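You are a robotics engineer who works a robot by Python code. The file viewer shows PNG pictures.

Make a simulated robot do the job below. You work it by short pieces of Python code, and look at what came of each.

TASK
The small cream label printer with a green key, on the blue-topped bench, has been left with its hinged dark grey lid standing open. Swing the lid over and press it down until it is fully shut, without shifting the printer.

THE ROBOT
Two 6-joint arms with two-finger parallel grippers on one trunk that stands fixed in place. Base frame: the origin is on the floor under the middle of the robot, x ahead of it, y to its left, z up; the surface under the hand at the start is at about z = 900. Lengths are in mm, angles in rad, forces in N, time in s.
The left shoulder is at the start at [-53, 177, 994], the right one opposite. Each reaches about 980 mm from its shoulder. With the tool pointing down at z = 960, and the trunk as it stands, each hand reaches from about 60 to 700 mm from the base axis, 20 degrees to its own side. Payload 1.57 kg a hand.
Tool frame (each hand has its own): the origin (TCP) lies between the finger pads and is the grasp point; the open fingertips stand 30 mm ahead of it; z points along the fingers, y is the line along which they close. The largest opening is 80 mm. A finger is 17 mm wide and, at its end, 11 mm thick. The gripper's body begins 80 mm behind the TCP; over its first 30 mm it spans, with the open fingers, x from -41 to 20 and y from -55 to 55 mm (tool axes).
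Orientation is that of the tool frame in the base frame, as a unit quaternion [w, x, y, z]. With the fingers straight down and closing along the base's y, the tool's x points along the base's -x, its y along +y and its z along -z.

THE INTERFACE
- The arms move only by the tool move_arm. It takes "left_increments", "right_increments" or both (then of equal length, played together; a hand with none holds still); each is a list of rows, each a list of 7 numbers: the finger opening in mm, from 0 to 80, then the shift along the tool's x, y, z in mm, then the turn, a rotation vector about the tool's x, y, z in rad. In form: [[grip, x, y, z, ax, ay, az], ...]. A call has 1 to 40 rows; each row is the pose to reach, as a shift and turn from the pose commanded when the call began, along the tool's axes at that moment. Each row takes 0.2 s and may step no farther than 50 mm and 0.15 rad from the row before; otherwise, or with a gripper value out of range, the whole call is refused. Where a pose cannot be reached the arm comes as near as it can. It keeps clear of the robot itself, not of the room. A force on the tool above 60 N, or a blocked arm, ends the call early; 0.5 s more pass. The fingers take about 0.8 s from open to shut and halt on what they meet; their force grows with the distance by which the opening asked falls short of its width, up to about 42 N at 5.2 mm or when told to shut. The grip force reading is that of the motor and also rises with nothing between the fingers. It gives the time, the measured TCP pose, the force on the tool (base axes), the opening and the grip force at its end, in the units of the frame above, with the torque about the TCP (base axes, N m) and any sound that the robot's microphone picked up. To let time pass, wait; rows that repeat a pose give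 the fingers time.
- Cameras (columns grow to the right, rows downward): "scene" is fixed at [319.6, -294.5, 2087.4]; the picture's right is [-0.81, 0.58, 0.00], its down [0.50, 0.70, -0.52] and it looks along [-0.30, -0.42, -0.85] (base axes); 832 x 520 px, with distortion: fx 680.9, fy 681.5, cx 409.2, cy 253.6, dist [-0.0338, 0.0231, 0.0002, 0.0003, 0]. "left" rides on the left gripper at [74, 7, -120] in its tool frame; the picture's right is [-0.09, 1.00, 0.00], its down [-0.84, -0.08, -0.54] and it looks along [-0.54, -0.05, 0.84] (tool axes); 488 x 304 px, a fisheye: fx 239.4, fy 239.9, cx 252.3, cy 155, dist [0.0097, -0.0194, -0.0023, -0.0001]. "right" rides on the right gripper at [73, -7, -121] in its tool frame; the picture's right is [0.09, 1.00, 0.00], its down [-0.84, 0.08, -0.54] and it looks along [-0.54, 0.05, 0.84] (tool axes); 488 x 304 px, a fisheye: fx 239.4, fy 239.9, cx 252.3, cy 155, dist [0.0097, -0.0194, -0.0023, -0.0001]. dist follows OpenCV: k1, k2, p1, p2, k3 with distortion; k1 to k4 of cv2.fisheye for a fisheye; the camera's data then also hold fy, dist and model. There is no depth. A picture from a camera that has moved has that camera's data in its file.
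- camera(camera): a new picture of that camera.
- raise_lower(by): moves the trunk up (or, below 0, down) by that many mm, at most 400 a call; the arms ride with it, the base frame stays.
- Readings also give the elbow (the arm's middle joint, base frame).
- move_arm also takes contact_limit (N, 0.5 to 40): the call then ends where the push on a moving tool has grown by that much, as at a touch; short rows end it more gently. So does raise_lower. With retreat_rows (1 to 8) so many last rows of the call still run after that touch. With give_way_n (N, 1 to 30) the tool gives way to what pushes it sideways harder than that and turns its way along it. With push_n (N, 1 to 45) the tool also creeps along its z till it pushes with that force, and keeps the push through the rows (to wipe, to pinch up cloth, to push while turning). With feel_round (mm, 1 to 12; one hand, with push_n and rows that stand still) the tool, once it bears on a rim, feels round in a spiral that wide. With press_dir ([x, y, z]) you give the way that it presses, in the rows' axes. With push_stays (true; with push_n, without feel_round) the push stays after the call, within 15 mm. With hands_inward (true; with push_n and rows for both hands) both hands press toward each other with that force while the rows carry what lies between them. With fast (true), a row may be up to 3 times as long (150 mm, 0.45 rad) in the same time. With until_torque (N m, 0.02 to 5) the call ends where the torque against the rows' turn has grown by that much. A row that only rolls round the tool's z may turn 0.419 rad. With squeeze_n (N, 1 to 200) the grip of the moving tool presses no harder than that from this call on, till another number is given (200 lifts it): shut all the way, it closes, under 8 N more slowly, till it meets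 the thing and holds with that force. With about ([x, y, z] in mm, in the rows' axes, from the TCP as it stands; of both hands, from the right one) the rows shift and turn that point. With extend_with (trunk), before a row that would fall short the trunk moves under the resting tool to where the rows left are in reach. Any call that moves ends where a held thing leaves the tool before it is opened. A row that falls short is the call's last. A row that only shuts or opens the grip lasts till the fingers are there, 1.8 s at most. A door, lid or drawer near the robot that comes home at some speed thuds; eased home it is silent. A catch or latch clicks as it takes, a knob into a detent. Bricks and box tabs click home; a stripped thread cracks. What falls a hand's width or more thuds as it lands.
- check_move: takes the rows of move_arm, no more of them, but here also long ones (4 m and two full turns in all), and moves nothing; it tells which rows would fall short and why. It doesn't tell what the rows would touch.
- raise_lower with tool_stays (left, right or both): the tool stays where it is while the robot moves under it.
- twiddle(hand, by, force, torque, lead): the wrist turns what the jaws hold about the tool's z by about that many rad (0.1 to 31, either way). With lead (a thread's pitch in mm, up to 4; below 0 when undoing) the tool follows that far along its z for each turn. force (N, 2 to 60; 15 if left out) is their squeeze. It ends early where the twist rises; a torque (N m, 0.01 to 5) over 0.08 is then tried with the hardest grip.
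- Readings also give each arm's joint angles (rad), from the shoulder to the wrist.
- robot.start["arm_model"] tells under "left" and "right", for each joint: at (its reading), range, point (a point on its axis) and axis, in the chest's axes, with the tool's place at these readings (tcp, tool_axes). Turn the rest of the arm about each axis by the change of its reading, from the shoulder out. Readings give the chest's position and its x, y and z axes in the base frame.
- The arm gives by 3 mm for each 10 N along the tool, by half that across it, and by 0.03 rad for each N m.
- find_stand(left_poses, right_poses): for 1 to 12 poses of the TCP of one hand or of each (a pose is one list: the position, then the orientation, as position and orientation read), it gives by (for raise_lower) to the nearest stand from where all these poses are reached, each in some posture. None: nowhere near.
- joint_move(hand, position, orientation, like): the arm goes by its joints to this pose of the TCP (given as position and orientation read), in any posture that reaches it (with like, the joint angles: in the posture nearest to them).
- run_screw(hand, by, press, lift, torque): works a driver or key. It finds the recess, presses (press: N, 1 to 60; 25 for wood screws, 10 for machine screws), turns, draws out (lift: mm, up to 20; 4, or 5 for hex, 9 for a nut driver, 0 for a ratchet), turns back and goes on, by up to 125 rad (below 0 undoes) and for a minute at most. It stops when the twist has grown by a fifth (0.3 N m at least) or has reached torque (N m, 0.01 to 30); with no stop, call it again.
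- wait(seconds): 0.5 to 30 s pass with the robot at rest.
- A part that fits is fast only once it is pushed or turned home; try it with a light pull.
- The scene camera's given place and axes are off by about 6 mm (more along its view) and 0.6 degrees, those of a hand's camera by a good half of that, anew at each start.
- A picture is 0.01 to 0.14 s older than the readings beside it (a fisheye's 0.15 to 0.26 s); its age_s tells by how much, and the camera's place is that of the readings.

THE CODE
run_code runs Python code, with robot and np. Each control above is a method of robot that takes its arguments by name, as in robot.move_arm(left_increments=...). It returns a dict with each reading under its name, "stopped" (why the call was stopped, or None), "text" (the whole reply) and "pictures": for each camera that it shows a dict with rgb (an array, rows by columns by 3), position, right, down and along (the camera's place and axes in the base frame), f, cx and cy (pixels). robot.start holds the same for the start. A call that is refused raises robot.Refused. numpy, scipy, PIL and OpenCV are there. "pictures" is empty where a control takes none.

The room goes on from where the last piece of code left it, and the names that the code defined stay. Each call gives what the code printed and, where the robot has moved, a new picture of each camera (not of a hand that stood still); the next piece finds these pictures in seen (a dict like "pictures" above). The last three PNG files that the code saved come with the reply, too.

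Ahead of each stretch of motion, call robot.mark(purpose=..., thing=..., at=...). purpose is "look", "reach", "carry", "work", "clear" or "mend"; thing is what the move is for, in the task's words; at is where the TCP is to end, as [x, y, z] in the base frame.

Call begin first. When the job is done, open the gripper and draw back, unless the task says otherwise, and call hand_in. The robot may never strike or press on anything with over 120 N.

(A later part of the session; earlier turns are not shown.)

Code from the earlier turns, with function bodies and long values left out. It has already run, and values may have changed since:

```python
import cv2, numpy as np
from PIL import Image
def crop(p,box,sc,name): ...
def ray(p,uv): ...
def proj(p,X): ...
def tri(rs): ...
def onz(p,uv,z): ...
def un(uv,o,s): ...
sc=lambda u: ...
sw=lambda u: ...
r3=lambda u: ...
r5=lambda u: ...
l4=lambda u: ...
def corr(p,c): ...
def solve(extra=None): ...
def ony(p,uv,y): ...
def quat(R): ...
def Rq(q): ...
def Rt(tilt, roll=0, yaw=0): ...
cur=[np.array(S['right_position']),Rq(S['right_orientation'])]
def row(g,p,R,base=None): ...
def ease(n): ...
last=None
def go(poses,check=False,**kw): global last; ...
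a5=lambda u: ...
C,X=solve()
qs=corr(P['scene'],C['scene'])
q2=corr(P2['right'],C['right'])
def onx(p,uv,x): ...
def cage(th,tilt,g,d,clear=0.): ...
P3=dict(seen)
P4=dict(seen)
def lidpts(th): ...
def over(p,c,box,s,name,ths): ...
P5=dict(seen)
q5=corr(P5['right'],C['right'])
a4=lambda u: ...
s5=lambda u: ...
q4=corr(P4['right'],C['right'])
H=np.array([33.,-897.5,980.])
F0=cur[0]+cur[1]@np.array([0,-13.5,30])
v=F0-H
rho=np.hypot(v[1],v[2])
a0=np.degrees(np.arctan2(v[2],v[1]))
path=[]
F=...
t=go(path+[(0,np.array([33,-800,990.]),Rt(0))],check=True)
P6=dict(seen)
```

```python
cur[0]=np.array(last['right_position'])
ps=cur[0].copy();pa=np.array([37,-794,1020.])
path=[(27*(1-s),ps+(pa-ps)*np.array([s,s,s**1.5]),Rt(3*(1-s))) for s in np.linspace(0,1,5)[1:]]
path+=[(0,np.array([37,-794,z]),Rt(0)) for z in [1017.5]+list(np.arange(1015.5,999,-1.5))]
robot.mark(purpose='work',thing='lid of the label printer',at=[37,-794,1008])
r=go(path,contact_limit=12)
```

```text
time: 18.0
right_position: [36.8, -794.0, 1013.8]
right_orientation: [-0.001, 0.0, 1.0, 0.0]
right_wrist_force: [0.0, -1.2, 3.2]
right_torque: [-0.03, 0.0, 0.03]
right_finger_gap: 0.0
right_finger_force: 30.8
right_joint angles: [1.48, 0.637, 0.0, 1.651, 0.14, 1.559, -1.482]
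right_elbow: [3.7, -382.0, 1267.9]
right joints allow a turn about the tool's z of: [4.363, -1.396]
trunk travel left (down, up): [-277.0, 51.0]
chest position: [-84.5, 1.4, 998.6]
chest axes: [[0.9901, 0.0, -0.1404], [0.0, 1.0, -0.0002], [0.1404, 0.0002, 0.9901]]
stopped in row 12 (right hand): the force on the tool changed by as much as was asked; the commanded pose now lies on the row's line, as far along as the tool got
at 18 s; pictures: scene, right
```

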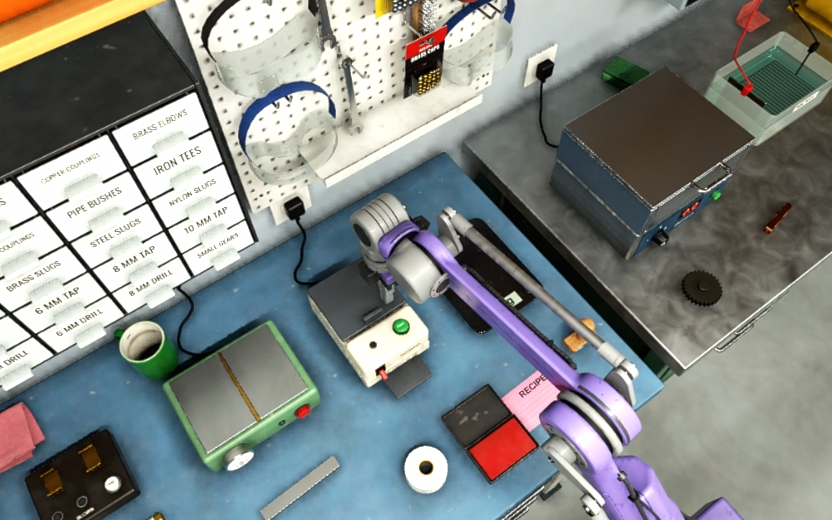

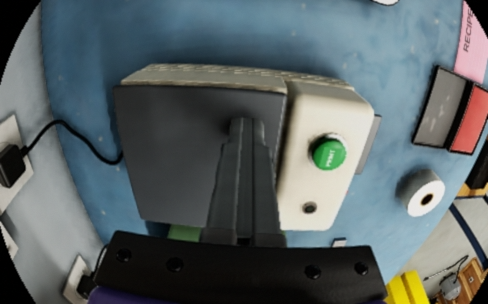

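```python
P7=dict(seen)
over(P7['right'],C['right'],(100,50,380,170),6,'a.png',[])
over(P7['scene'],C['scene'],(290,240,450,410),6,'b.png',[])
# rectified side view on the plane x=9.8
def side(p):
    q=corr(p,C['right']);ys=np.arange(-915,-690,0.16);zs=np.arange(1005,895,-0.16)
    Y,Z=np.meshgrid(ys,zs);uv=proj(q,np.c_[np.full(Y.size,9.8),Y.ravel(),Z.ravel()]).reshape(*Y.shape,2).astype(np.float32)
    return (255*(cv2.remap(p['rgb'],uv[...,0],uv[...,1],cv2.INTER_CUBIC)/255.)**0.7).astype(np.uint8)
Image.fromarray(np.vstack([side(P6['right']),side(P7['right'])])).save('c.png')
```

```text
at 18 s; pictures: a.png, b.png, c.png
```

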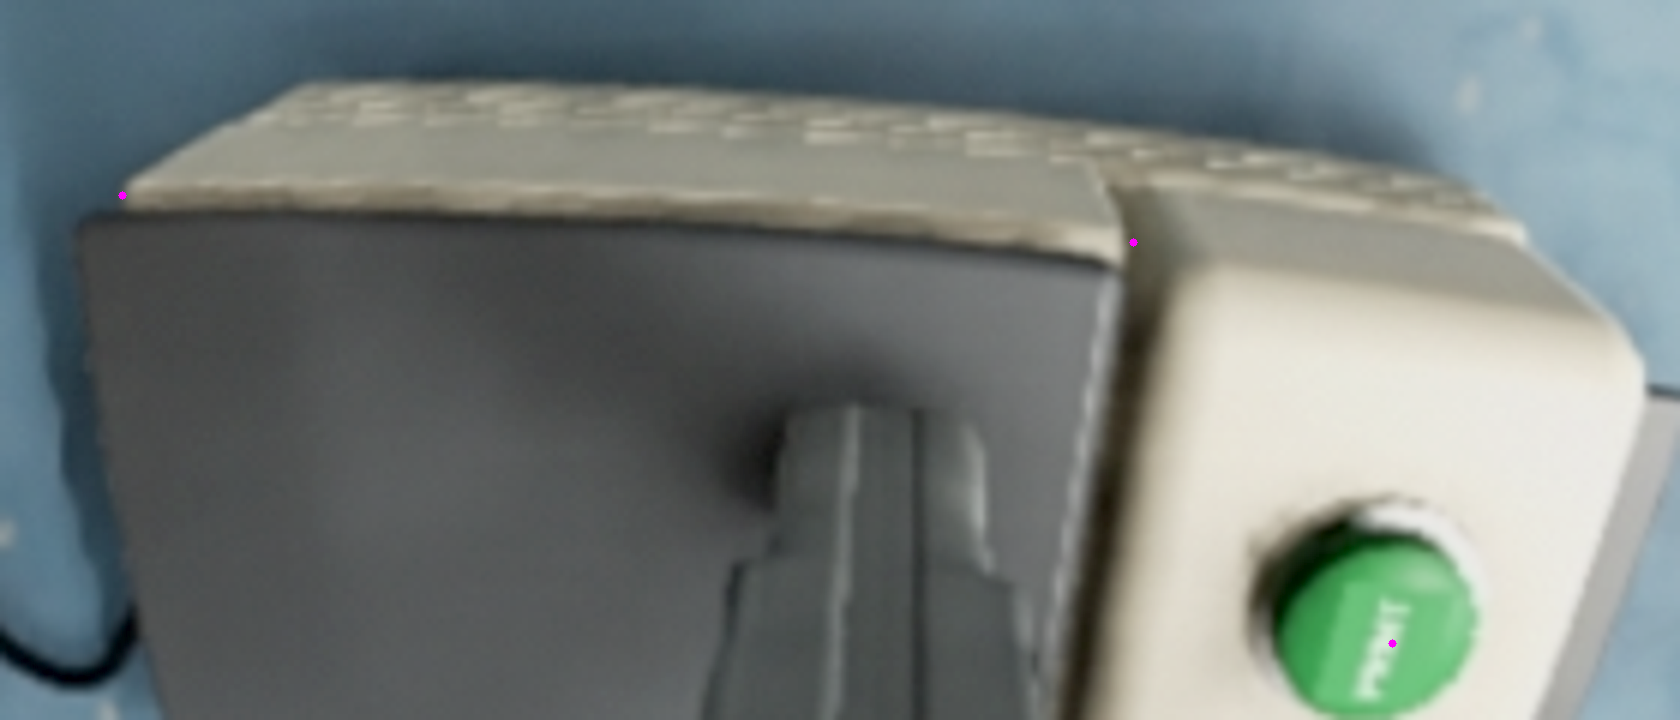

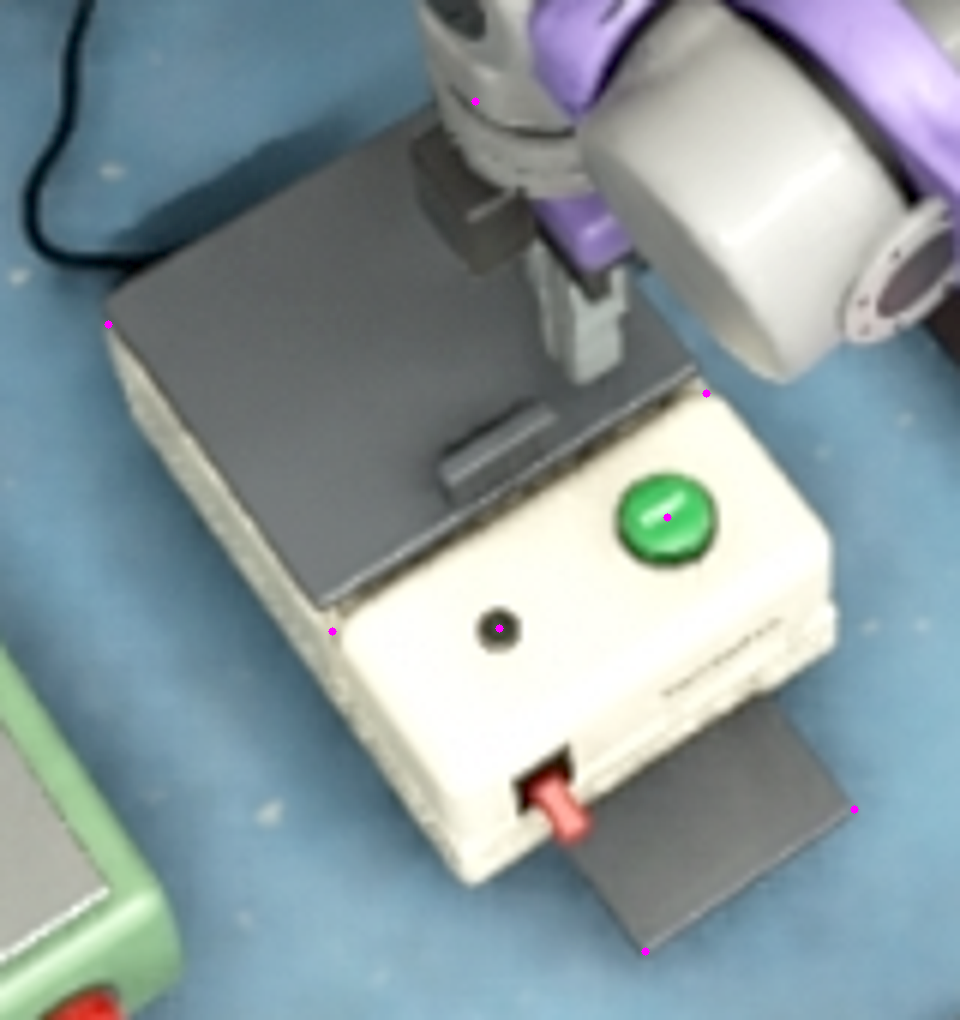

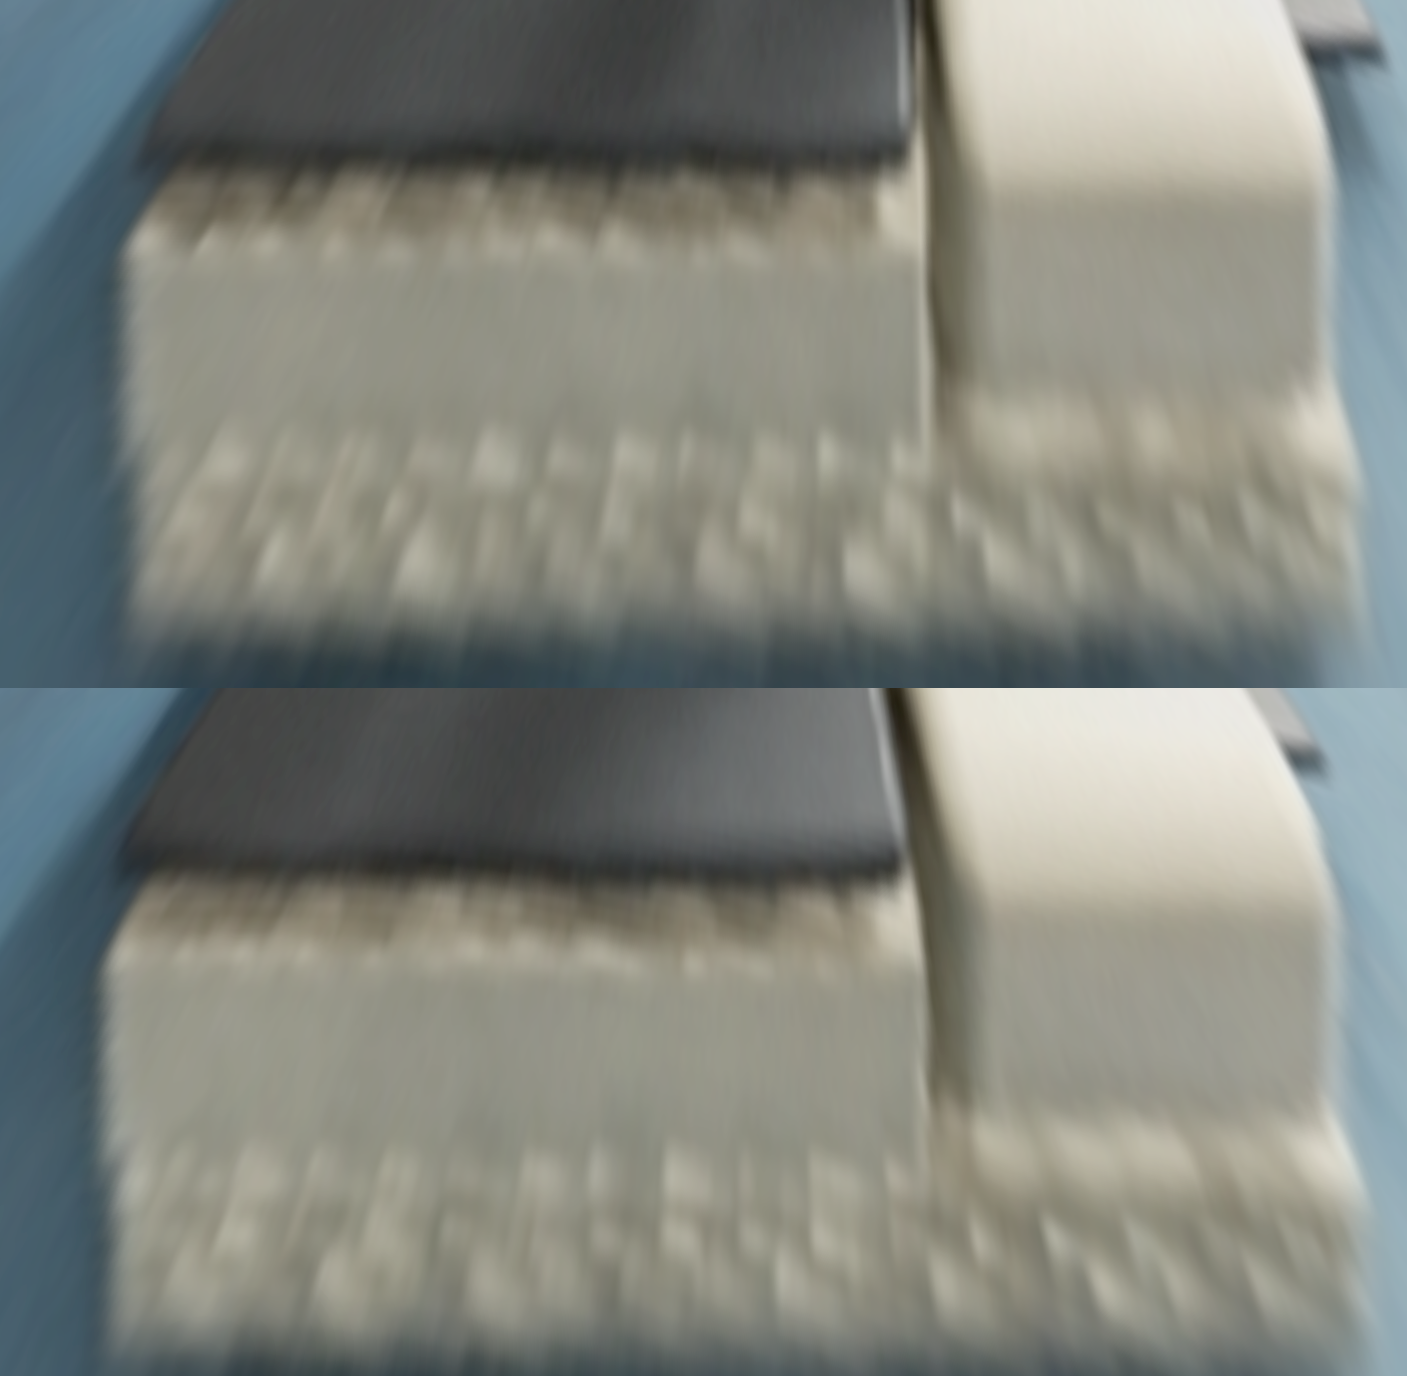

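```python
from scipy.ndimage import gaussian_filter
for p in (P6['right'],P7['right']):
    im=side(p).astype(float);g=gaussian_filter(im.mean(2),(3,12));rg=gaussian_filter(im[...,0]-im[...,1],(4,20))
    xs=np.arange(200,870,10)
    def edge(a,lo,hi,sg):
        d=np.clip(sg*np.diff(a[lo:hi][:,xs],axis=0),0,None)**3
        e=lo+(d*np.arange(d.shape[0])[:,None]).sum(0)/d.sum(0);k=np.polyfit(xs,e,1)
        return round(-np.degrees(k[0]),2),round(1005-0.16*e.mean(),1)
    print('lid',edge(g,140,225,1),'rim',edge(rg,225,320,-1),'foot',edge(g,570,686,-1))
```

```text
lid (np.float64(0.5), np.float64(976.1)) rim (np.float64(-0.3), np.float64(964.7)) foot (np.float64(0.33), np.float64(905.5))
lid (np.float64(-0.89), np.float64(973.4)) rim (np.float64(-1.12), np.float64(960.9)) foot (np.float64(0.38), np.float64(900.7))
at 18 s; pictures: none, as the robot has not moved
```

```python
ps=cur[0].copy();Rc=cur[1].copy()
robot.mark(purpose='work',thing='lid of the label printer',at=[37,-794,1012])
r=go([(0,ps-[0,0,dz],Rc) for dz in (2,4,5.5,6.5)],contact_limit=24)
```

```text
time: 19.0
right_position: [36.8, -793.9, 1013.7]
right_orientation: [0.0, 0.0, 1.0, -0.002]
right_wrist_force: [0.9, -5.1, 18.0]
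right_torque: [-0.11, -0.04, 0.05]
right_finger_gap: 0.0
right_finger_force: 30.4
right_joint angles: [1.48, 0.637, 0.0, 1.655, 0.14, 1.555, -1.482]
right_elbow: [3.7, -382.0, 1267.9]
right joints allow a turn about the tool's z of: [4.363, -1.396]
trunk travel left (down, up): [-277.0, 51.0]
chest position: [-83.5, 1.7, 999.0]
chest axes: [[0.9901, -0.0001, -0.1402], [0.0, 1.0, -0.0011], [0.1402, 0.0011, 0.9901]]
at 19 s; pictures: scene
```

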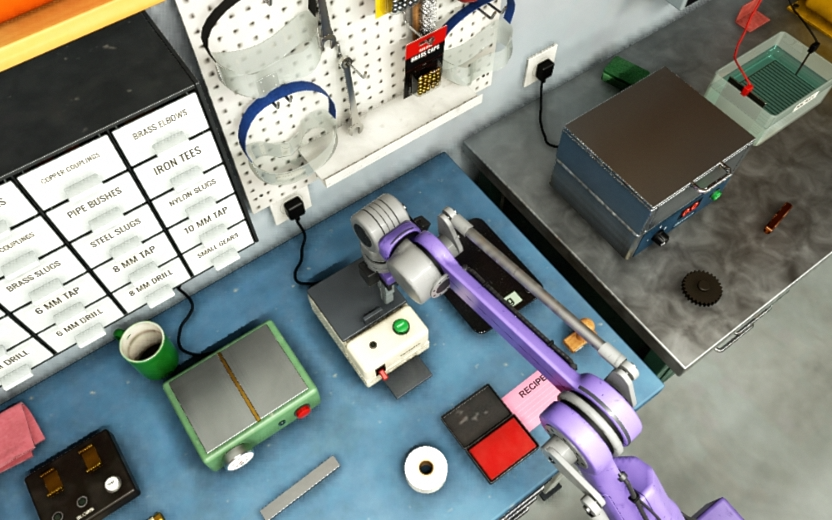

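```python
ps=cur[0].copy();Rc=cur[1].copy()
steps=[(0,0,0,7),(0,0,0,20),(0,-1,3,40),(20,-5,13,65),(45,-12,30,92),(70,-21,52,117),(80,-30,74,136),(80,-37,91,148),(80,-40,98,152)]
path=[(g,ps+[x,y,z],Rc) for g,x,y,z in steps]
print(go(path,check=True))
robot.mark(purpose='clear',thing='lid of the label printer',at=path[-1][1].tolist())
r=go(path)
p=robot.camera(camera='scene')['pictures']['scene']
over(p,C['scene'],(290,240,450,410),6,'b.png',[])
```

```text
every row is in reach
time: 21.3
right_position: [-4.6, -695.9, 1160.0]
right_orientation: [0.0, -0.001, 1.0, 0.001]
right_wrist_force: [0.4, 1.2, 0.4]
right_torque: [-0.03, -0.01, 0.02]
right_finger_gap: 79.3
right_finger_force: 0.0
right_joint angles: [1.581, 0.323, 0.0, 1.368, 0.14, 1.573, -1.583]
right_elbow: [-9.6, -285.7, 1316.8]
right joints allow a turn about the tool's z of: [4.538, -1.396]
trunk travel left (down, up): [-277.0, 51.0]
chest position: [-83.9, 1.0, 998.6]
chest axes: [[0.9901, 0.0, -0.1403], [0.0, 1.0, 0.0001], [0.1403, -0.0001, 0.9901]]
at 21 s; pictures: scene, right, b.png
```

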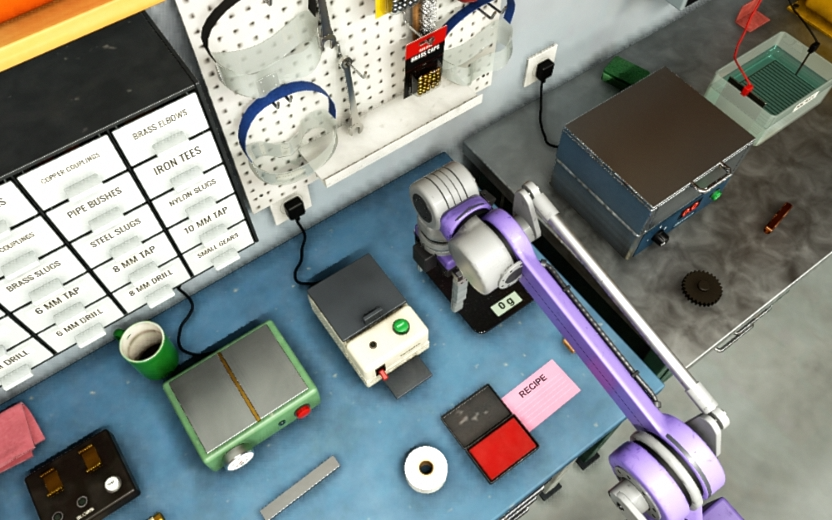

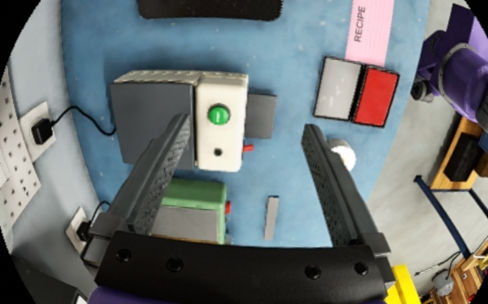

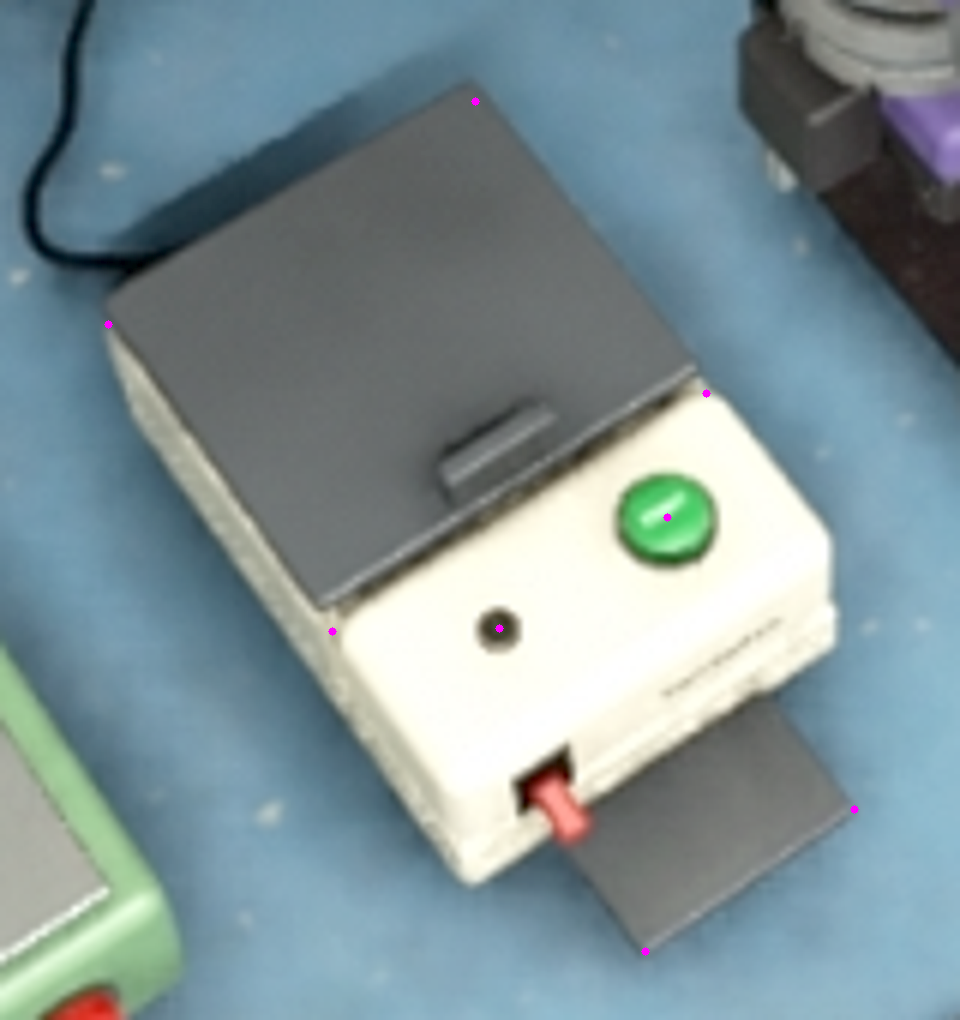

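Request:
hand_in()

```text
Handed in.
```

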